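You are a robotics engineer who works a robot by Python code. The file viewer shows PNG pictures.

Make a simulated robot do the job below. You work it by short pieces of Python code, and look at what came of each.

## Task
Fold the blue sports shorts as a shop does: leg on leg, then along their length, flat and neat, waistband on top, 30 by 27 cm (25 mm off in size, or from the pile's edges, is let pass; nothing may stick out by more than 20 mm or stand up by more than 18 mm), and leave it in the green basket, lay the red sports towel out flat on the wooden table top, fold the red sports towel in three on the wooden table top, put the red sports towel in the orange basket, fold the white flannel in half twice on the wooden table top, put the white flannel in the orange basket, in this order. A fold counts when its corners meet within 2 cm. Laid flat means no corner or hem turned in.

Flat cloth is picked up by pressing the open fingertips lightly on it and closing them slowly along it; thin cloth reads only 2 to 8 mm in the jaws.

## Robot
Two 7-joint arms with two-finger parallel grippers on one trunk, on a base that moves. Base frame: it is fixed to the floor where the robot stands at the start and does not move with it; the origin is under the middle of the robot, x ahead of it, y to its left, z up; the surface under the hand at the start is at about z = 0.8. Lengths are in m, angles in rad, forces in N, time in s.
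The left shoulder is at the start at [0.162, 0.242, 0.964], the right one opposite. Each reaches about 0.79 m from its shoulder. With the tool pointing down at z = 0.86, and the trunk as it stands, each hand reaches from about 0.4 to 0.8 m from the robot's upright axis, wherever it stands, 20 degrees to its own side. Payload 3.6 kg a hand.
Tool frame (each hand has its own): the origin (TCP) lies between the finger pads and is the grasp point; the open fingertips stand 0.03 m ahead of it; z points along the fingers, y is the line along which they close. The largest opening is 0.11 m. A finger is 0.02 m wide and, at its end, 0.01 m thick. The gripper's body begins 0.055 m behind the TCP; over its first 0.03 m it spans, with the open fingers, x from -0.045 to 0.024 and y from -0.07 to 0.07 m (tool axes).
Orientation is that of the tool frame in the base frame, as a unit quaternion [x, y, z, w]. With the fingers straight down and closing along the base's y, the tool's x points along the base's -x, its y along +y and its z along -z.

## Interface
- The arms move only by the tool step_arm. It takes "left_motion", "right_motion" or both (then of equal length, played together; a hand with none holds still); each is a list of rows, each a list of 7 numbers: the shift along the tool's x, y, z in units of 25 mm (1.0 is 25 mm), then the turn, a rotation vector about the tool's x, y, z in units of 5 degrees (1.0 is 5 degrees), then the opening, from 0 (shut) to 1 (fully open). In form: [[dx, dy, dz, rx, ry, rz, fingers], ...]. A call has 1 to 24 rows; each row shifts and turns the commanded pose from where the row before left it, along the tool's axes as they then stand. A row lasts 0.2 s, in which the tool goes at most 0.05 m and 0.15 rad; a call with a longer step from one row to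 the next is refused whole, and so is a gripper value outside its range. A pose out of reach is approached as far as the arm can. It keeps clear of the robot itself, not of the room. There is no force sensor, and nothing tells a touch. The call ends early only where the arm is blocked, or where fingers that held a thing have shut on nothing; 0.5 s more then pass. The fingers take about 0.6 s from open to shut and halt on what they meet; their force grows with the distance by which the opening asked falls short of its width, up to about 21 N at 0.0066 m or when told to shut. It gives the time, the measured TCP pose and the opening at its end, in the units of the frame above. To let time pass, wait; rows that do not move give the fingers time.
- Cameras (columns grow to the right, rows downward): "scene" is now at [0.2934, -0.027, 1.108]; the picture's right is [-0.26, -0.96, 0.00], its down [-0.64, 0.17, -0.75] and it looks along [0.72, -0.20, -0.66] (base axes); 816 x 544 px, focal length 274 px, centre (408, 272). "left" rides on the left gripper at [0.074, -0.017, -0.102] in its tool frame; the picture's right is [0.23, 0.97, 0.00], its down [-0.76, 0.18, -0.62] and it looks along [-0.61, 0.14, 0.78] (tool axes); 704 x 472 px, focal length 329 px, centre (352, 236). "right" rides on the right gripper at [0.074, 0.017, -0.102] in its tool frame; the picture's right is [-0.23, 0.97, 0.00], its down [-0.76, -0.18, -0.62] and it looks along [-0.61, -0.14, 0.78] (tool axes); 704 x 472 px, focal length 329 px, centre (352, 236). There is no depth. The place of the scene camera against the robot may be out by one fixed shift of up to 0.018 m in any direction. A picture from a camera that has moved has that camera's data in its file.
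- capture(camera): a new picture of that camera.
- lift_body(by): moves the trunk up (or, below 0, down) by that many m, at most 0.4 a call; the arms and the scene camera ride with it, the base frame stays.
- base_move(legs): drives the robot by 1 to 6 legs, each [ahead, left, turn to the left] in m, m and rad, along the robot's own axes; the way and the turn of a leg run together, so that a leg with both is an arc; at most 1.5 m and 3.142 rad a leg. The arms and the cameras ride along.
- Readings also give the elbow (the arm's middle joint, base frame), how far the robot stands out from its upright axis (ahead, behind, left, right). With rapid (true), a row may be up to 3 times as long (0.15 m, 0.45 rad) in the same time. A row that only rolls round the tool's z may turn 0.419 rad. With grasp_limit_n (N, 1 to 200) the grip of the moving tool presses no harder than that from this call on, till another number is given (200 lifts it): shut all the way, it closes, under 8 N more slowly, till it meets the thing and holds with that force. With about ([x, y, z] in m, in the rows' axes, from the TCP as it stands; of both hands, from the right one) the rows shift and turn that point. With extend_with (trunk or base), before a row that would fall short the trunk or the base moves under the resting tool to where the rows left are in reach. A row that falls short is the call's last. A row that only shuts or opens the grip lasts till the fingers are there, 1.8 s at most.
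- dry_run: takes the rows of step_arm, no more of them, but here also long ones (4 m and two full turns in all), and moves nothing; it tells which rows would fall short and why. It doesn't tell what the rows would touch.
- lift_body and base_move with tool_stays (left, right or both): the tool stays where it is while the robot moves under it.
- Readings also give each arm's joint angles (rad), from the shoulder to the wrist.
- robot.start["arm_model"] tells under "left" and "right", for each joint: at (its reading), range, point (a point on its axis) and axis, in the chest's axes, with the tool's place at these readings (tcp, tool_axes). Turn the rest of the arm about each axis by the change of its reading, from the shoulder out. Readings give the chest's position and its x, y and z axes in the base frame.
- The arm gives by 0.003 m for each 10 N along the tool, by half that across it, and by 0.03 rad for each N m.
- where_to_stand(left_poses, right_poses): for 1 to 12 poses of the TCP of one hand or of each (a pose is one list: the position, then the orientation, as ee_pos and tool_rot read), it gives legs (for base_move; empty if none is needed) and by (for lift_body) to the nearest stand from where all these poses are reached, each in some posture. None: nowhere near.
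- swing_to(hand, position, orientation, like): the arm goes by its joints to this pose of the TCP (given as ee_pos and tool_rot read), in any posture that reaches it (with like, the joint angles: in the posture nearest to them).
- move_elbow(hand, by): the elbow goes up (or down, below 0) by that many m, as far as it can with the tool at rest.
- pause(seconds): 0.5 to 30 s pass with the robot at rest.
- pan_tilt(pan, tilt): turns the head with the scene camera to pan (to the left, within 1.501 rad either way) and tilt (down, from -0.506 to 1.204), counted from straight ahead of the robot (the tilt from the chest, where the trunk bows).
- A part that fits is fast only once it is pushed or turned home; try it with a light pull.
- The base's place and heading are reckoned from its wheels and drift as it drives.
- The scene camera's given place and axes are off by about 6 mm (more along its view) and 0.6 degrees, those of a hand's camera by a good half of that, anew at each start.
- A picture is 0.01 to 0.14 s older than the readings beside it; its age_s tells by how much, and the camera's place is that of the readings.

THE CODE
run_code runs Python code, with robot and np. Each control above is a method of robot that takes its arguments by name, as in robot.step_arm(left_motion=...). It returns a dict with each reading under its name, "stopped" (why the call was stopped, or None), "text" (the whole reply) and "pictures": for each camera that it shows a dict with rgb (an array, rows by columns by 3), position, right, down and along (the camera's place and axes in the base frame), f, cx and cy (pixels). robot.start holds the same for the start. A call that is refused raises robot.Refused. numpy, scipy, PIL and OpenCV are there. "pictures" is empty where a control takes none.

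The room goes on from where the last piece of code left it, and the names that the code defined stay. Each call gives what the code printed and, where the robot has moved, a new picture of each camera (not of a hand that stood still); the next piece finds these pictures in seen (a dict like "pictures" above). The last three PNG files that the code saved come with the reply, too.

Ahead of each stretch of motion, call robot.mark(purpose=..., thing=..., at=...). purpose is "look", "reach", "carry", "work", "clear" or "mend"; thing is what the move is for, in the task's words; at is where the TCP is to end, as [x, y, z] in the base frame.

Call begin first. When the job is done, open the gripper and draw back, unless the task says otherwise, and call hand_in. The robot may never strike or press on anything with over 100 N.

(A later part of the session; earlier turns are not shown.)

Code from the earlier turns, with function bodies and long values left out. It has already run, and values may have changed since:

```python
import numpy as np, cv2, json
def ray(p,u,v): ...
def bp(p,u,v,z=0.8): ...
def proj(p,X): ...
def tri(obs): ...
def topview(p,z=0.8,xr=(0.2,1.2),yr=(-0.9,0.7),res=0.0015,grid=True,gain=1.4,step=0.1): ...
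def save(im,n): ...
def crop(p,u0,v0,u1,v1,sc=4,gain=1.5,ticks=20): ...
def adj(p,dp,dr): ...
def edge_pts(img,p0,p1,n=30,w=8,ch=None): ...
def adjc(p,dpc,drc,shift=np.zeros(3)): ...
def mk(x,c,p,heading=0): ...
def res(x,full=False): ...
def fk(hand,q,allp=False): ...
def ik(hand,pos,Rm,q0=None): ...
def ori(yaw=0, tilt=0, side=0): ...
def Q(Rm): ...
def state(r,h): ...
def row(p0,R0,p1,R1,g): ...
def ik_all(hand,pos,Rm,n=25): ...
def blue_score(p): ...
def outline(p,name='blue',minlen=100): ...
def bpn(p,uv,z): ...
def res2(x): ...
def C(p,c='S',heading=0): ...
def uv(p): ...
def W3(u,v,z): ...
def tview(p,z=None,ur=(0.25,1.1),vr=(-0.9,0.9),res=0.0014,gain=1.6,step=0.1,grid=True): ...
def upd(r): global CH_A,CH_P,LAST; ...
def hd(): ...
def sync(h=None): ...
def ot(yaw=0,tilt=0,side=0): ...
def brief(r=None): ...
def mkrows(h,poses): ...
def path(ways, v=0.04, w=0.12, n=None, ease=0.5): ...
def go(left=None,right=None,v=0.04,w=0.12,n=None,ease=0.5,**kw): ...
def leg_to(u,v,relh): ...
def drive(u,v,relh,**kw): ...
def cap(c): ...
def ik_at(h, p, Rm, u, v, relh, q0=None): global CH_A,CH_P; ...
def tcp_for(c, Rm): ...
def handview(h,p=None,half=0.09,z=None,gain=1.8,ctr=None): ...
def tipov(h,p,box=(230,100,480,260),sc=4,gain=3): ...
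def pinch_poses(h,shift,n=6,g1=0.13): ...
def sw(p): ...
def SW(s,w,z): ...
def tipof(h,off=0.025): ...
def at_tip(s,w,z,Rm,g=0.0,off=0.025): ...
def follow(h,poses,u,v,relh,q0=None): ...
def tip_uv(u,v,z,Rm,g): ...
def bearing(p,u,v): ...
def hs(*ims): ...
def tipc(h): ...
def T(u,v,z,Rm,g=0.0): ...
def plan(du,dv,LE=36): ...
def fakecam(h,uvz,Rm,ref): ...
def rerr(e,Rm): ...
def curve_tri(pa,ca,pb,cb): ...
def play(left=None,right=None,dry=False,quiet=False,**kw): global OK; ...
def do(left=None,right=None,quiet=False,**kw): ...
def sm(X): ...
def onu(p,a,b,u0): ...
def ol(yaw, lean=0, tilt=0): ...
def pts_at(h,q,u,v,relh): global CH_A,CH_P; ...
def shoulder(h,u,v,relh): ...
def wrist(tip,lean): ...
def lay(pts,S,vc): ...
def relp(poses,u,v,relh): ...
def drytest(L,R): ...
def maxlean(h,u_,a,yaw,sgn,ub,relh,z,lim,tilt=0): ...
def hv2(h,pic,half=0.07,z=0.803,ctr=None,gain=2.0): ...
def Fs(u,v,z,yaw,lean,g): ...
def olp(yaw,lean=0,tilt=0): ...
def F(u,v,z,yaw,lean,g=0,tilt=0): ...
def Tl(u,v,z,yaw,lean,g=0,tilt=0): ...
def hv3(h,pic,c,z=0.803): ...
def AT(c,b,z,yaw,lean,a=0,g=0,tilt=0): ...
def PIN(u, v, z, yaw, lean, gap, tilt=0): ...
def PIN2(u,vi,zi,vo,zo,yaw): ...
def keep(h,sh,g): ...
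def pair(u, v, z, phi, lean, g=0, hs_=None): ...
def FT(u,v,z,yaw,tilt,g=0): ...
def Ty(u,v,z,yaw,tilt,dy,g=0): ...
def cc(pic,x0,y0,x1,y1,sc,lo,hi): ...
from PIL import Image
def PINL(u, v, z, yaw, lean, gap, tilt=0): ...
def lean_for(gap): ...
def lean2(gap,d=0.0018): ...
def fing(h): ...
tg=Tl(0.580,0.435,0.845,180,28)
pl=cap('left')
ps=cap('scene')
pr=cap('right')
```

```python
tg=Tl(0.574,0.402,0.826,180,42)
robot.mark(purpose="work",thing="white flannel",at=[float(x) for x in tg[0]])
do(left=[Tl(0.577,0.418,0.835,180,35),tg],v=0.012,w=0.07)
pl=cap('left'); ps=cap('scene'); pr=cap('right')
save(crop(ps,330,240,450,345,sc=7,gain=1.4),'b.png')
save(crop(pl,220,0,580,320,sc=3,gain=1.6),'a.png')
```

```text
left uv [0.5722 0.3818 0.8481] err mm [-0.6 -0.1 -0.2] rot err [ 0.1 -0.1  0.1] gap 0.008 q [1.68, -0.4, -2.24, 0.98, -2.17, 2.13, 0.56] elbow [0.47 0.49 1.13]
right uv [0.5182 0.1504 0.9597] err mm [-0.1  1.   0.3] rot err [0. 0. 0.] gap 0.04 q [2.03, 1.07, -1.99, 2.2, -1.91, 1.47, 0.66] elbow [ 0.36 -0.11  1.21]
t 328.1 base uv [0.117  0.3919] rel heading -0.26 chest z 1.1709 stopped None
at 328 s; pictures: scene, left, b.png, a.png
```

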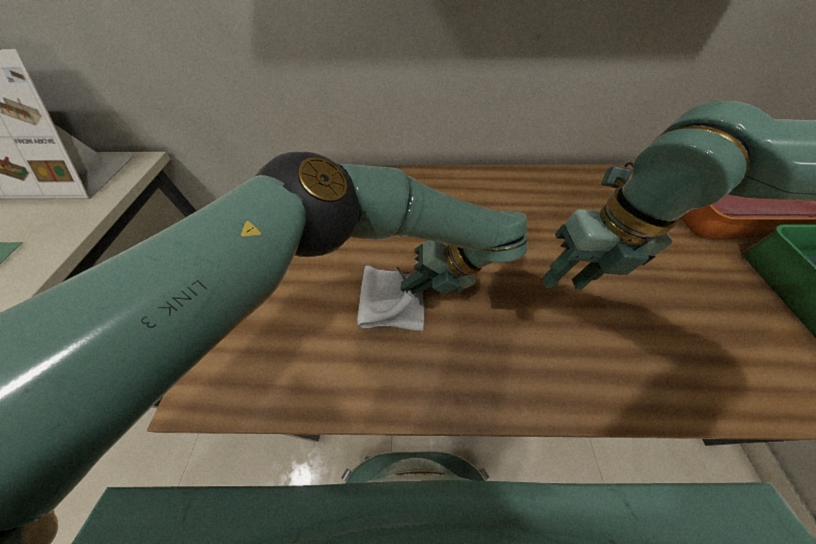

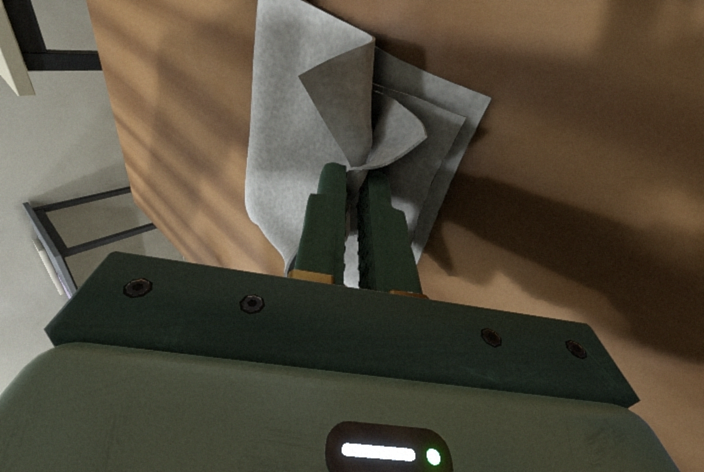

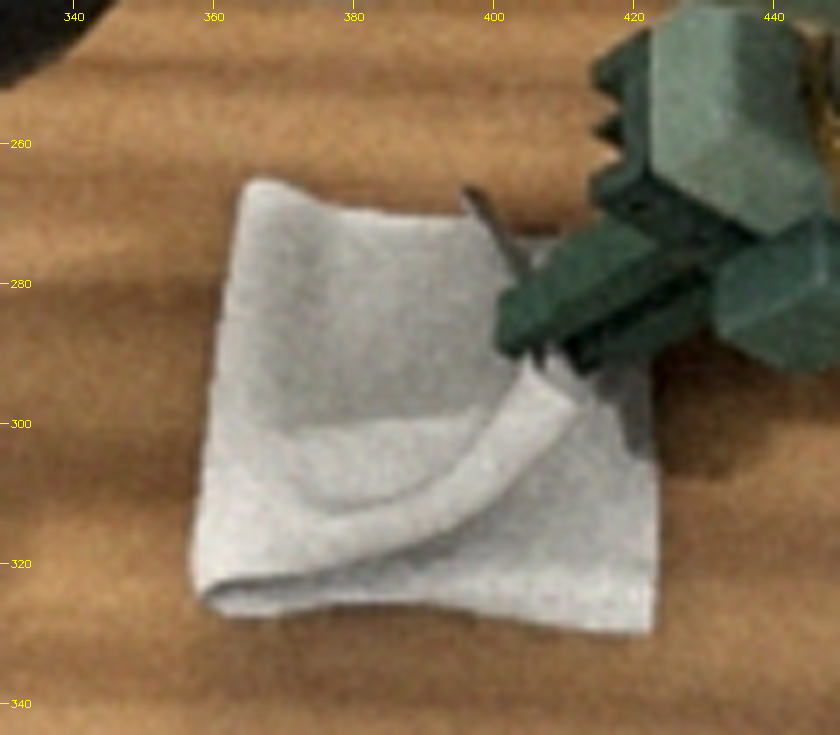

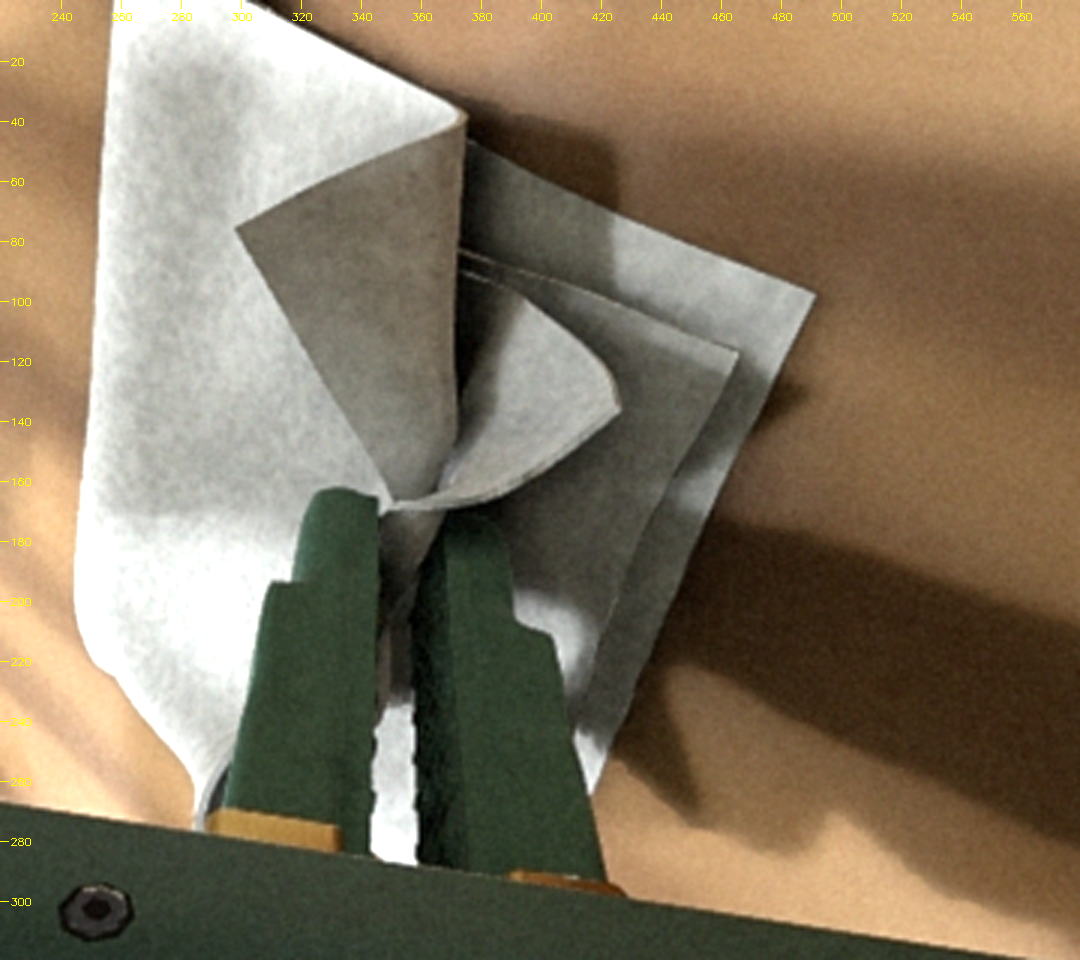

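```python
print('right lower corner',uv(bp(pl,491,98,0.803)),'upper',uv(bp(pl,466,117,0.805)))
for z in (0.81,0.815,0.82):
    print(z,'crease',uv(bp(pl,257,10,z)),uv(bp(pl,250,120,z)),uv(bp(pl,244,190,z)),' scene',uv(bp(ps,364,267,z)),uv(bp(ps,360,295,z)),uv(bp(ps,357,318,z)))
c=tri([(pl,298,76),(ps,396,266.5)]); print('corner',c if not isinstance(c,tuple) else c)
try: print(uv(c))
except Exception as e: print(uv(c[0]),c[1:])
for z in (0.815,0.82,0.825,0.83): print(z,'fold pt',uv(bp(pl,375,39,z)),'far edge',uv(bp(pl,302,0,z)), 'scene far edge',uv(bp(ps,385,270,z)),uv(bp(ps,397,271,z)))
print('scene right edge',uv(bp(ps,423,300,0.803)),uv(bp(ps,423,330,0.803)))
```

```text
right lower corner [0.62356032 0.36544474 0.803     ] upper [0.61498383 0.37100227 0.805     ]
0.81 crease [0.62872523 0.49787471 0.81      ] [0.56892683 0.50348244 0.81      ] [0.51438557 0.51047855 0.81      ]  scene [0.64428572 0.49940109 0.81      ] [0.57208778 0.50185426 0.81      ] [0.51975266 0.50306788 0.81      ]
0.815 crease [0.6293162  0.49079079 0.815     ] [0.57192928 0.49617238 0.815     ] [0.5195875  0.50288636 0.815     ]  scene [0.64058996 0.49837163 0.815     ] [0.56912779 0.5007998  0.815     ] [0.51732602 0.50200106 0.815     ]
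0.82 crease [0.62990717 0.48370687 0.82      ] [0.57493173 0.48886232 0.82      ] [0.52478943 0.49529417 0.82      ]  scene [0.63689419 0.49734218 0.82      ] [0.5661678  0.49974534 0.82      ] [0.51489938 0.50093423 0.82      ]
corner (array([0.7236991 , 0.19373064, 0.84449486]), [array([-3. , -3.5]), array([0.5, 0.6])])
[0.61705828 0.42486589 0.84449486] ([array([-3. , -3.5]), array([0.5, 0.6])],)
0.815 fold pt [0.63199299 0.41367333 0.815     ] far edge [0.63825    0.45782409 0.815     ] scene far edge [0.63141073 0.45160939 0.815     ] [0.62815098 0.42529261 0.815     ]
0.82 fold pt [0.63247148 0.40983    0.82      ] far edge [0.63846556 0.45212548 0.82      ] scene far edge [0.62780948 0.4510614  0.82      ] [0.62458329 0.42501558 0.82      ]
0.825 fold pt [0.63294997 0.40598666 0.825     ] far edge [0.63868112 0.44642687 0.825     ] scene far edge [0.62420823 0.45051341 0.825     ] [0.62101559 0.42473854 0.825     ]
0.83 fold pt [0.63342846 0.40214333 0.83      ] far edge [0.63889669 0.44072826 0.83      ] scene far edge [0.62060697 0.44996541 0.83      ] [0.6174479  0.42446151 0.83      ]
scene right edge [0.56159313 0.37108449 0.803     ] [0.49530905 0.37395051 0.803     ]
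at 328 s; pictures: none, as the robot has not moved
```

```python
a=Tl(0.573,0.392,0.825,180,41)
rel=[Tl(0.573,0.391,0.828,180,41,0.16),Tl(0.573,0.389,0.834,180,40,0.27),Tl(0.573,0.386,0.842,180,39,0.33)]
up=Tl(0.575,0.385,0.895,180,22,0.33)
go(left=[a]+rel+[up],dry=True); print(OK)
if OK:
    robot.mark(purpose="work",thing="white flannel",at=[float(x) for x in a[0]])
    do(left=[a],v=0.008,quiet=True)
    robot.mark(purpose="clear",thing="white flannel",at=[float(x) for x in up[0]])
    play(left=rel+[Tl(0.573,0.383,0.854,180,36,0.33),Tl(0.574,0.383,0.869,180,31,0.33),Tl(0.575,0.384,0.884,180,26,0.33),up])
    import time; time.sleep(2.0)
    pl=cap('left'); ps=cap('scene')
    save(crop(ps,330,240,450,345,sc=7,gain=1.4),'b.png')
    save(tview(pl,0.806,(0.46,0.68),(0.32,0.55),res=0.0003,step=0.05,gain=1.5),'a.png')
```

```text
True
left uv [0.5739 0.3742 0.9228] err mm [-0.4  0.4 -0. ] rot err [-0.2 -0.  -0.1] gap 0.0358 q [1.79, -0.09, -1.86, 1.38, -2.22, 2.05, 0.7] elbow [0.51 0.58 1.18]
right uv [0.5181 0.15   0.9596] err mm [-0.1  0.7  0.2] rot err [0. 0. 0.] gap 0.04 q [2.03, 1.07, -1.99, 2.2, -1.91, 1.47, 0.66] elbow [ 0.36 -0.11  1.21]
t 331.1 base uv [0.117  0.3919] rel heading -0.26 chest z 1.1709 stopped None
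at 331 s; pictures: scene, left, b.png, a.png
```

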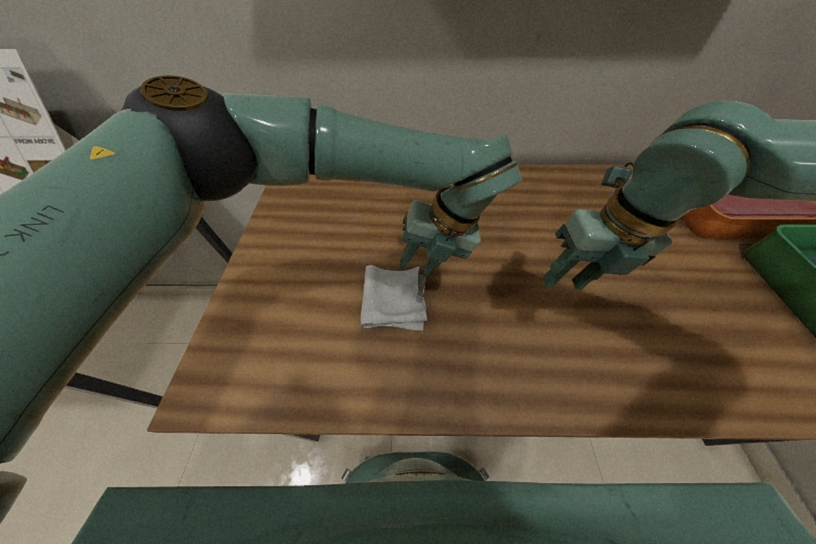

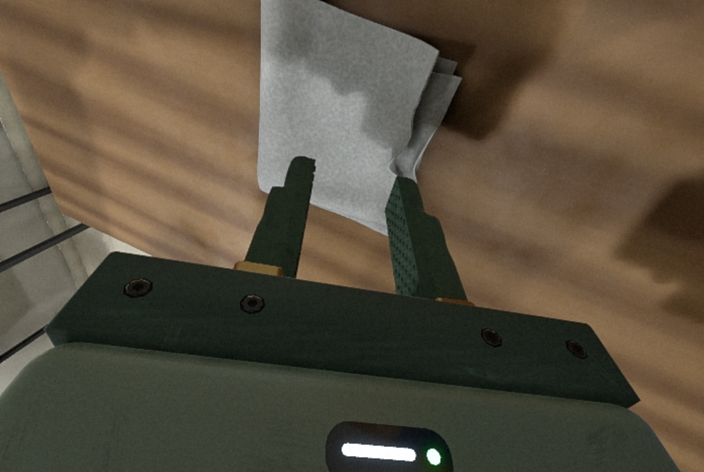

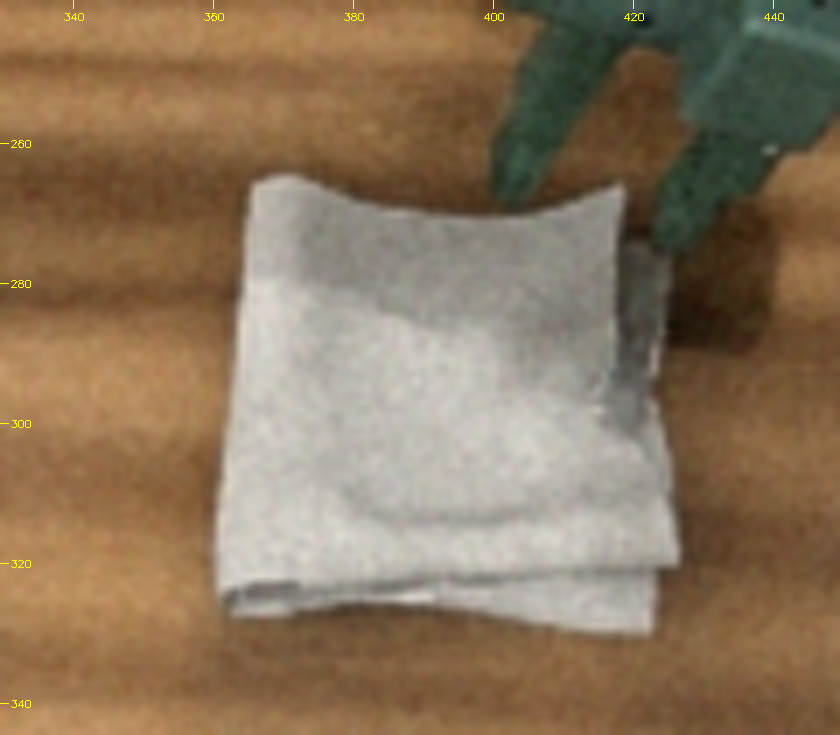

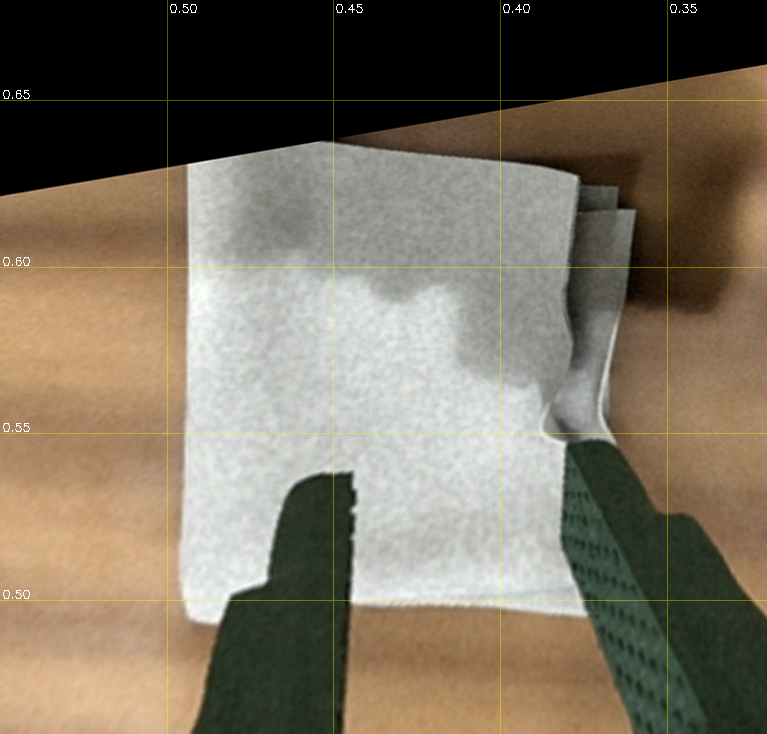

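```python
time.sleep(2.5)
pl=cap('left'); ps=cap('scene'); pr=cap('right')
save(crop(ps,330,240,450,345,sc=7,gain=1.4),'b.png')
save(crop(pl,340,20,500,240,sc=5,gain=1.8),'a.png')
save(crop(pr,0,0,200,220,sc=4,gain=1.6),'c.png')
```

```text
at 331 s; pictures: b.png, a.png, c.png
```

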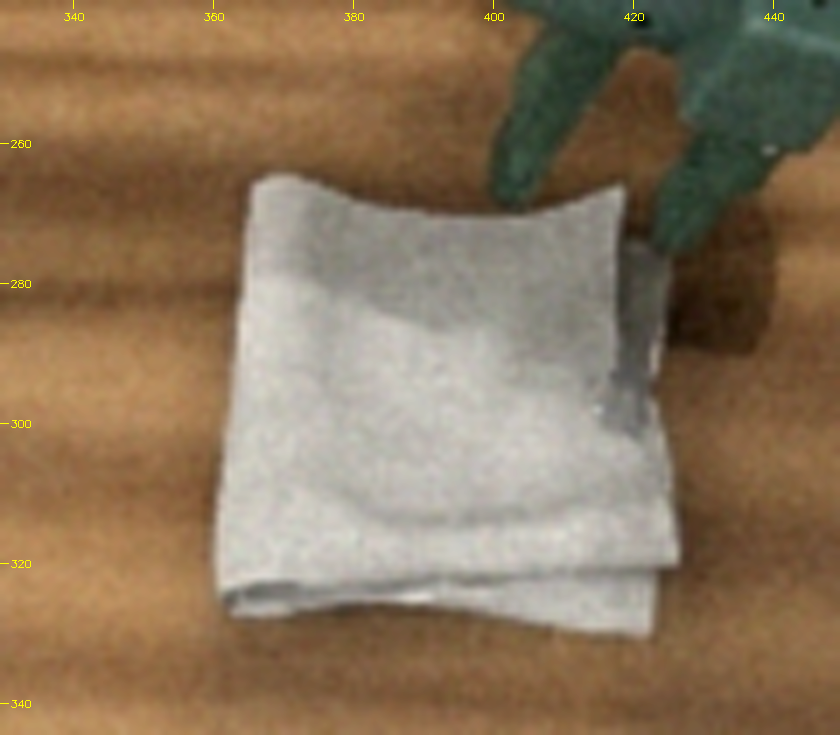

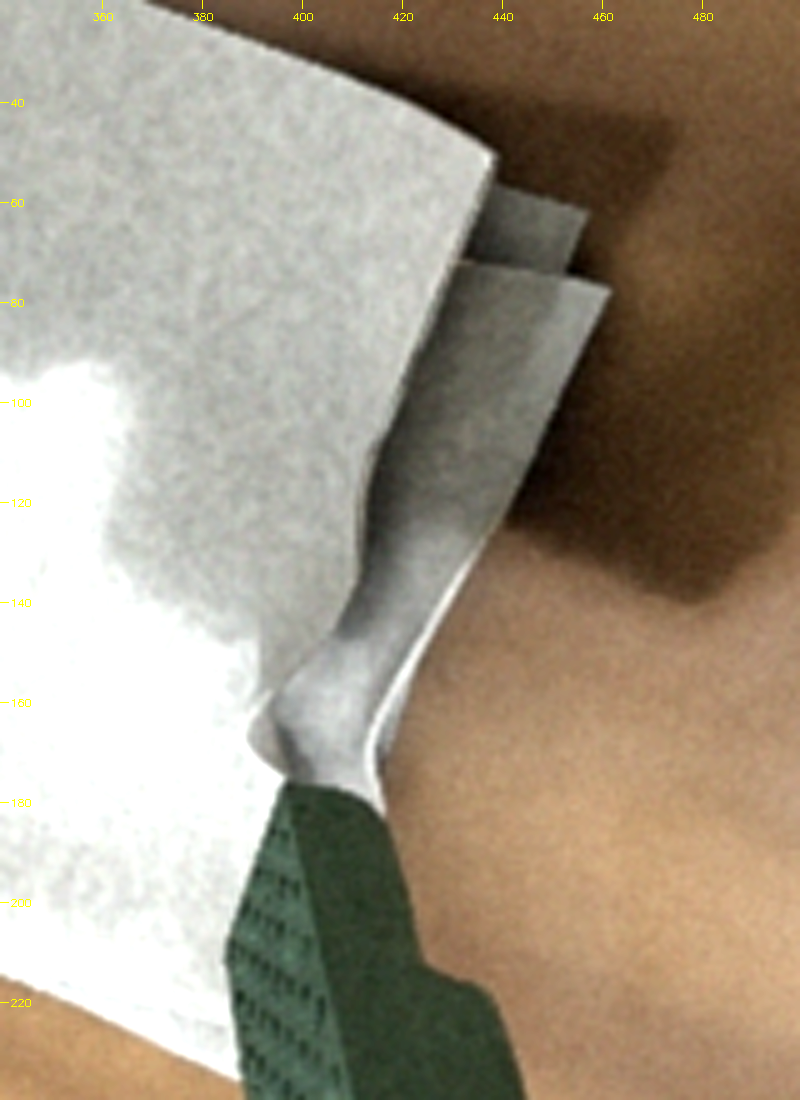

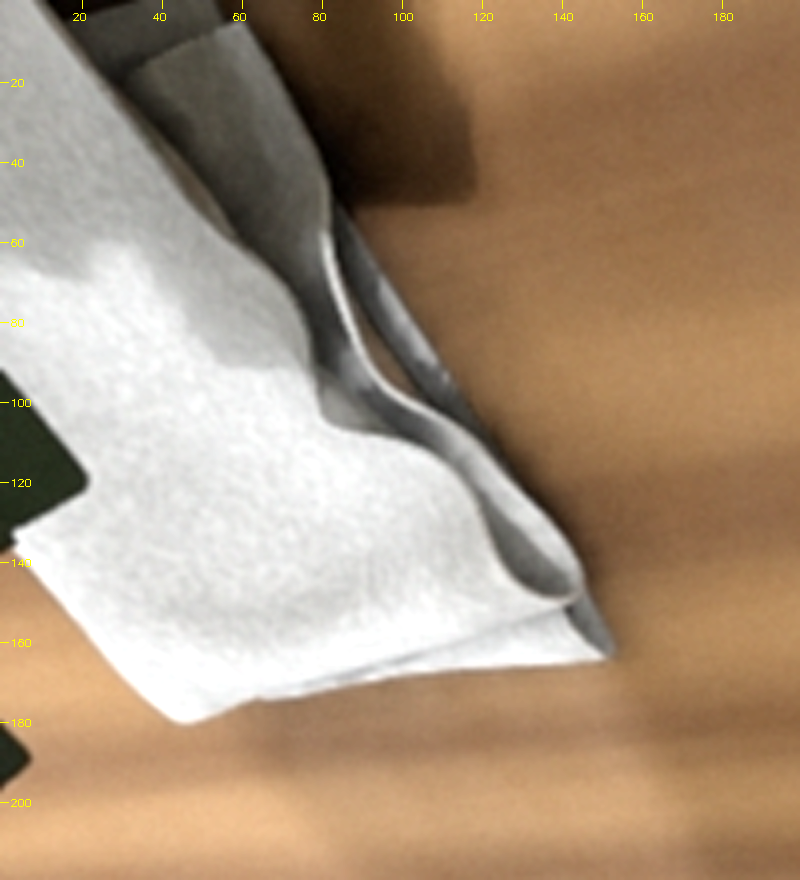

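```python
def t2(*o):
    c,e=tri(list(o)); return np.round(uv(c),4),[np.round(x,1) for x in e]
print('top corner',t2((pl,438.5,50.5),(ps,418.5,266)))
print('3rd corner',t2((pl,461,77),(ps,425.5,276.5)),t2((pl,461,77),(pr,60,6)))
print('bottom',uv(bp(pl,457,62,0.803)))
print('kink',t2((pl,389,165),(pr,80,104)),t2((pl,389,165),(ps,414.5,298)))
print('near top corner',t2((pr,144,148),(ps,426.5,320)),'near bottom',t2((pr,152,163),(ps,422.7,329.7)))
for z in (0.81,0.82,0.83): print(z,uv(bp(pl,438.5,50.5,z)),uv(bp(ps,418.5,266,z)))
```

```text
top corner (array([0.6299, 0.3764, 0.8285]), [array([-4.3, -2.2]), array([1.1, 0.2])])
3rd corner (array([0.6178, 0.3619, 0.8064]), [array([-2.6, -1.2]), array([0.8, 0.1])]) (array([0.6195, 0.3596, 0.8099]), [array([ 1.8, -2.7]), array([1. , 2.7])])
bottom [0.62392708 0.36530577 0.803     ]
kink (array([0.5619, 0.3841, 0.8238]), [array([ 1.1, -1.5]), array([0.2, 1.6])]) (array([0.5581, 0.3874, 0.8172]), [array([-2.2, -1.1]), array([0.8, 0.2])])
near top corner (array([0.5149, 0.3674, 0.8086]), [array([1.8, 0.8]), array([-0.4, -0.6])]) near bottom (array([0.4978, 0.3756, 0.8023]), [array([2. , 0.8]), array([-0.5, -0.8])])
0.81 [0.62783942 0.37644155 0.81      ] [0.64429839 0.37797952 0.81      ]
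0.82 [0.62870998 0.37510327 0.82      ] [0.63690537 0.37840277 0.82      ]
0.83 [0.62958054 0.373765   0.83      ] [0.62951235 0.37882602 0.83      ]
at 331 s; pictures: none, as the robot has not moved
```

```python
g0=0.055/0.11
tg=Tl(0.5695,0.387,0.8085,90,0,g0)
robot.mark(purpose="mend",thing="white flannel",at=[float(x) for x in tg[0]])
do(left=[Tl(0.571,0.405,0.865,120,8,0.45),Tl(0.5695,0.408,0.832,90,0,g0),Tl(0.5695,0.398,0.817,90,0,g0),tg],v=0.014,w=0.14)
pl=cap('left'); ps=cap('scene'); pr=cap('right')
save(crop(ps,330,240,450,345,sc=7,gain=1.4),'b.png')
save(crop(pr,0,0,200,220,sc=4,gain=1.6),'c.png')
```

```text
left uv [0.5692 0.3871 0.8388] err mm [-0.3  0.1  0.3] rot err [-0.   0.3  0.2] gap 0.0548 q [1.64, 0.16, -1.9, 1.57, -2.09, 1.46, -0.6] elbow [0.51 0.65 1.13]
right uv [0.5181 0.15   0.9596] err mm [-0.1  0.7  0.2] rot err [0. 0. 0.] gap 0.04 q [2.03, 1.07, -1.99, 2.2, -1.91, 1.47, 0.66] elbow [ 0.36 -0.11  1.21]
t 334.8 base uv [0.117  0.3919] rel heading -0.26 chest z 1.1705 stopped None
at 335 s; pictures: scene, left, b.png, c.png
```

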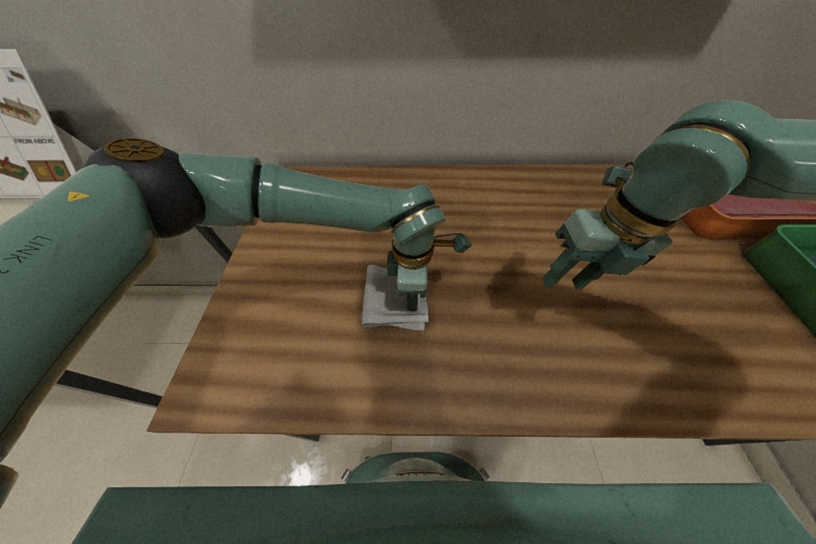

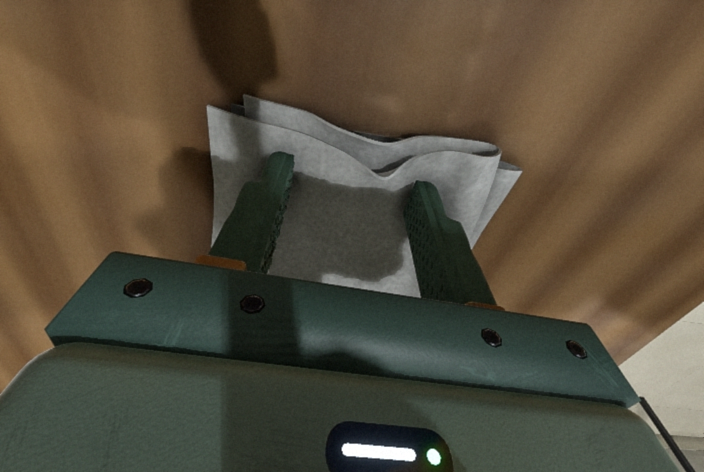

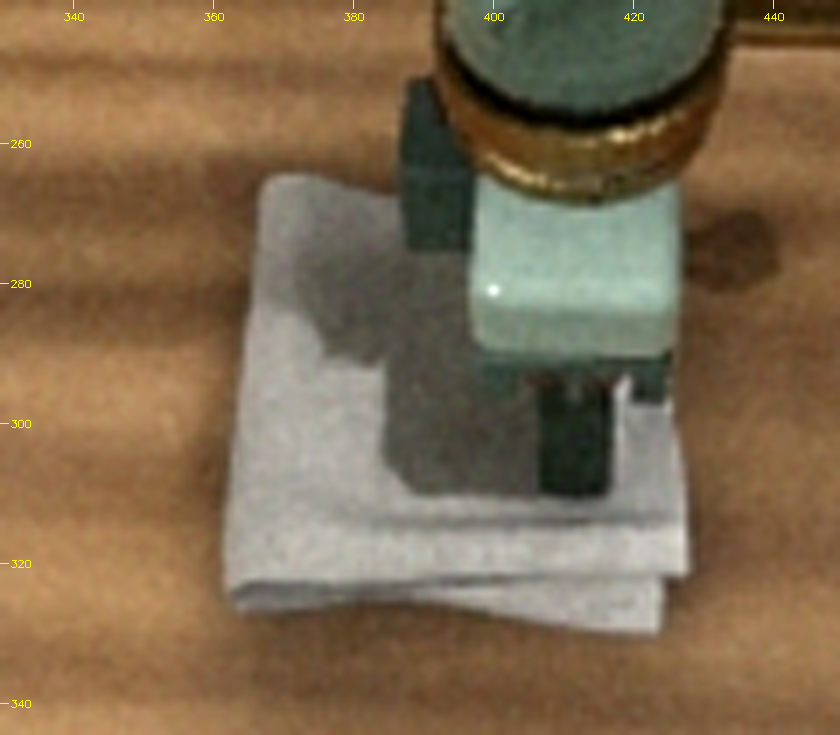

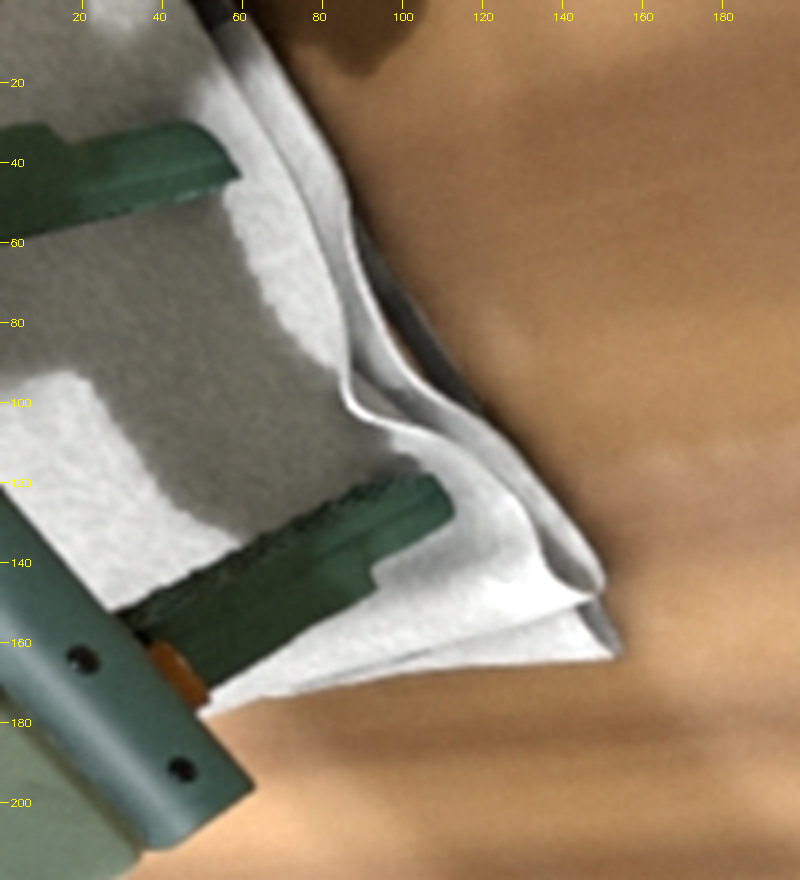

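```python
print(uv(bp(pl,207,105,0.812)),uv(bp(pl,244,95,0.807)),uv(bp(pl,500,150,0.81)),uv(bp(pl,521,171,0.803)))
rows=[Tl(0.5695,0.387,0.8058,90,0,0.055/0.11)]
for d in (0.0035,0.007,0.0105,0.0138):
    rows.append(Tl(0.5695-d/2,0.387+0.06*d/2,0.8058,90,0,(0.055+d)/0.11))
rows.append(rows[-1])
play(left=rows)
pl=cap('left'); ps=cap('scene'); pr=cap('right')
save(crop(ps,330,240,450,345,sc=7,gain=1.4),'b.png')
save(crop(pr,0,0,200,220,sc=4,gain=1.6),'c.png')
```

```text
[0.62954836 0.35778803 0.812     ] [0.6171446  0.35339633 0.807     ] [0.51259594 0.35643014 0.81      ] [0.49478947 0.36672404 0.803     ]
left uv [0.5624 0.3873 0.8379] err mm [-0.2 -0.2  2.1] rot err [-0.4 -0.3  0.2] gap 0.068 q [1.64, 0.17, -1.9, 1.6, -2.11, 1.45, -0.56] elbow [0.51 0.66 1.13]
right uv [0.5181 0.15   0.9595] err mm [-0.1  0.7  0.1] rot err [0. 0. 0.] gap 0.04 q [2.03, 1.07, -1.99, 2.2, -1.91, 1.47, 0.66] elbow [ 0.36 -0.11  1.21]
t 336.0 base uv [0.1171 0.3919] rel heading -0.26 chest z 1.1705 stopped None
at 336 s; pictures: scene, left, b.png, c.png
```

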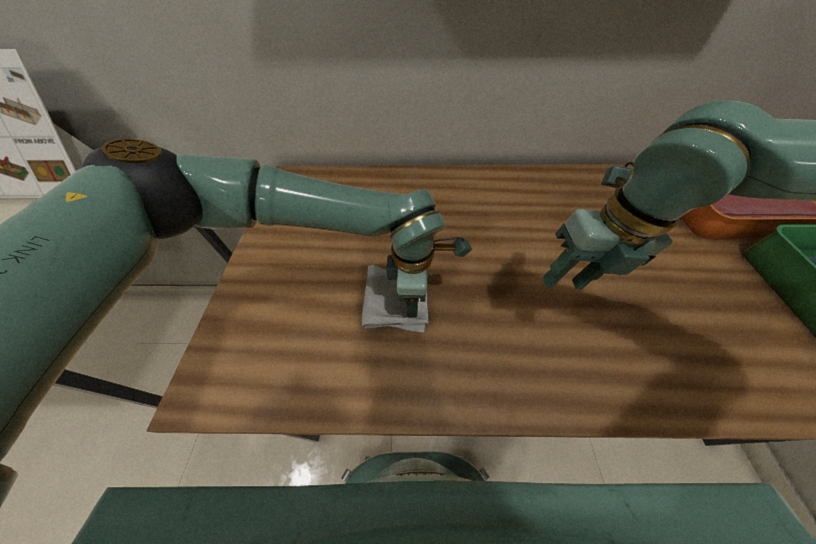

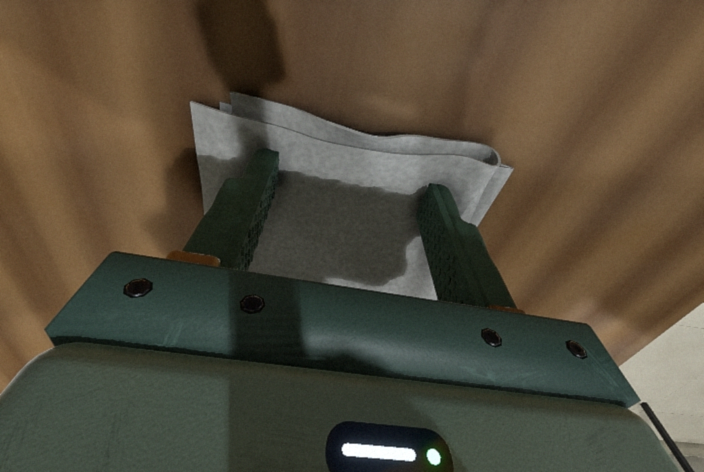

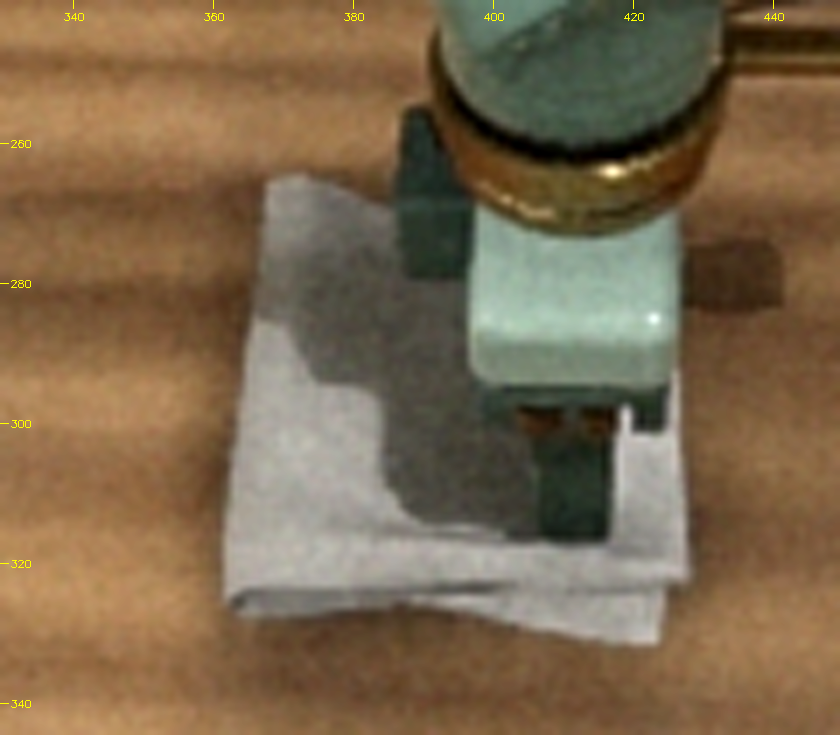

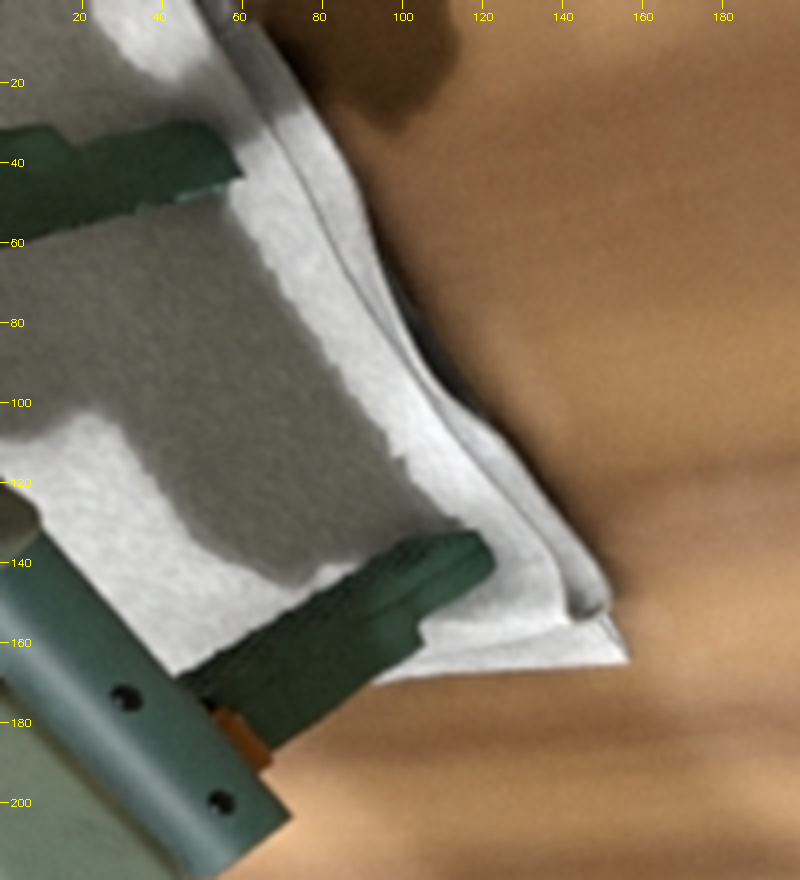

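```python
print('top',uv(bp(pl,190,101,0.808)),'3rd',uv(bp(pl,231,92,0.806)),'bottom',uv(bp(pl,220,103,0.803)))
print('near top',uv(bp(pl,500,160,0.81)),'near bottom',uv(bp(pl,513,168,0.803)))
print(t2((pl,500,160),(pr,151,150)),t2((pl,513,168),(pr,156,164.5)))
save(crop(pl,170,70,530,220,sc=3,gain=1.8),'a.png')
```

```text
top [0.63052848 0.35902254 0.808     ] 3rd [0.61551034 0.35357912 0.806     ] bottom [0.62095954 0.35952431 0.803     ]
near top [0.50461021 0.36020346 0.81      ] near bottom [0.49334448 0.36541195 0.803     ]
(array([0.5132, 0.3551, 0.8193]), [array([-6.6, -5.4]), array([-0.4,  3.8])]) (array([0.5017, 0.36  , 0.8164]), [array([-0.6, -0.5]), array([-0. ,  0.4])])
at 336 s; pictures: a.png
```

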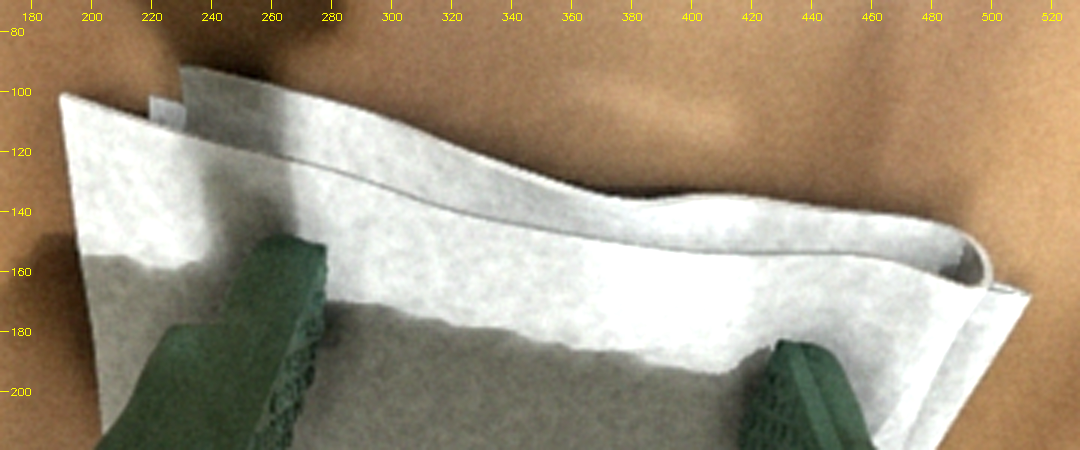

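```python
def SP(un,uf,z=0.8060):
    c=(un+uf)/2
    return Tl(c,0.387+0.061*(0.5695-c),z,90,0,(uf-un)/0.11)
un,uf=0.5282,0.597
play(left=[SP(un,uf-0.0044),SP(un,uf-0.0088),SP(un,uf-0.0088)],quiet=True)
pl1=cap('left')
play(left=[SP(un-0.0044,uf-0.0088),SP(un-0.0088,uf-0.0088),SP(un-0.0088,uf-0.0088)])
pl=cap('left')
save(crop(pl1,170,70,530,220,sc=3,gain=1.8),'a.png')
save(crop(pl,170,70,530,220,sc=3,gain=1.8),'b.png')
```

```text
left uv [0.5543 0.3878 0.838 ] err mm [ 0.5 -0.2  2. ] rot err [-0.2  0.   0.2] gap 0.0684 q [1.64, 0.17, -1.9, 1.63, -2.12, 1.46, -0.54] elbow [0.51 0.66 1.13]
right uv [0.518  0.1501 0.9596] err mm [-0.2  0.8  0.2] rot err [0. 0. 0.] gap 0.04 q [2.03, 1.07, -1.99, 2.2, -1.91, 1.47, 0.66] elbow [ 0.36 -0.11  1.21]
t 337.9 base uv [0.117  0.3919] rel heading -0.26 chest z 1.1705 stopped None
at 338 s; pictures: scene, left, a.png, b.png
```

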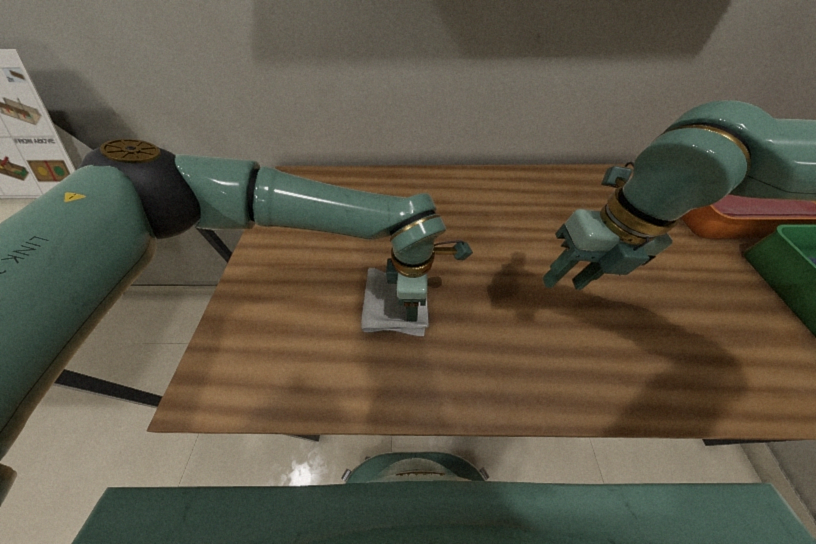

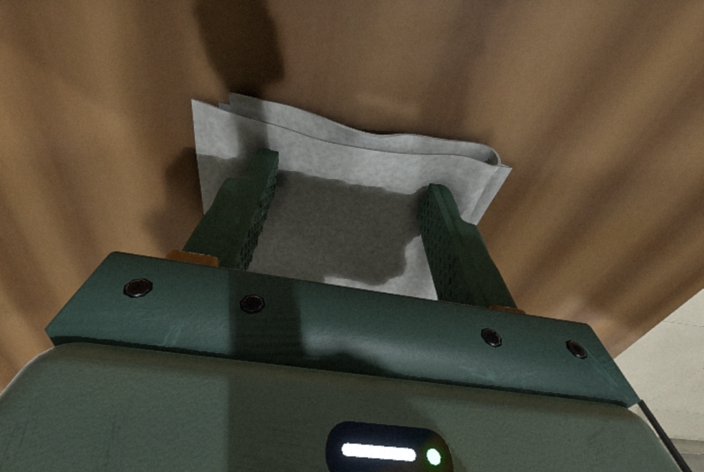

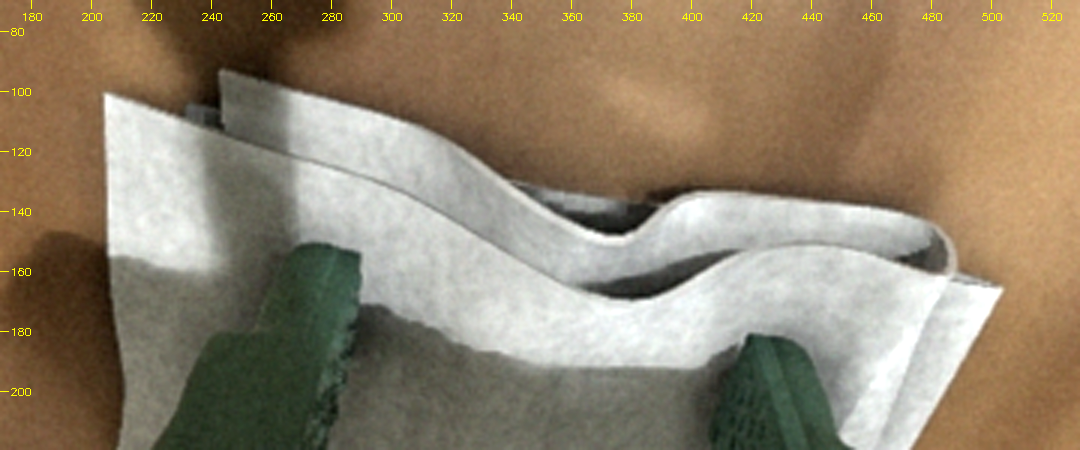

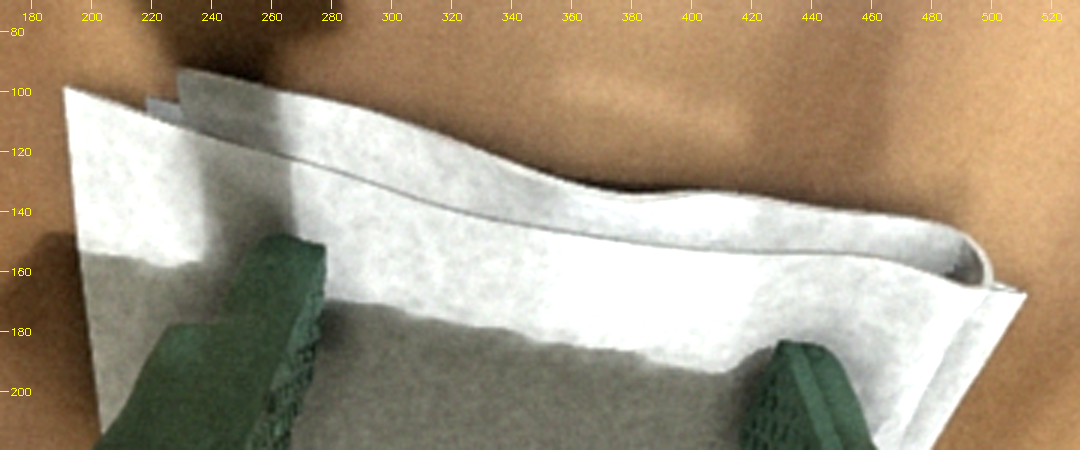

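```python
tg=Tl(0.556,0.392,0.845,90,0,0.0688/0.11)
robot.mark(purpose="clear",thing="white flannel",at=[float(x) for x in tg[0]])
pl_down=pl
do(left=[Tl(0.5538,0.388,0.815,90,0,0.0688/0.11),tg],v=0.015)
time.sleep(1.5)
pl=cap('left'); ps=cap('scene'); pr=cap('right')
save(crop(pl,200,100,500,240,sc=4,gain=1.8),'a.png')
save(crop(pr,0,0,200,220,sc=4,gain=1.6),'c.png')
save(crop(ps,330,240,450,345,sc=7,gain=1.4),'b.png')
```

```text
left uv [0.555  0.3923 0.8753] err mm [-1.   0.3  0.3] rot err [-0.1  0.1  0.2] gap 0.0692 q [1.71, 0.2, -1.87, 1.69, -2.07, 1.51, -0.56] elbow [0.51 0.67 1.15]
right uv [0.518  0.1502 0.9597] err mm [-0.2  0.9  0.3] rot err [0. 0. 0.] gap 0.04 q [2.03, 1.07, -1.99, 2.2, -1.91, 1.47, 0.66] elbow [ 0.36 -0.11  1.21]
t 338.9 base uv [0.117  0.3919] rel heading -0.26 chest z 1.1705 stopped None
at 339 s; pictures: scene, left, a.png, c.png, b.png
```

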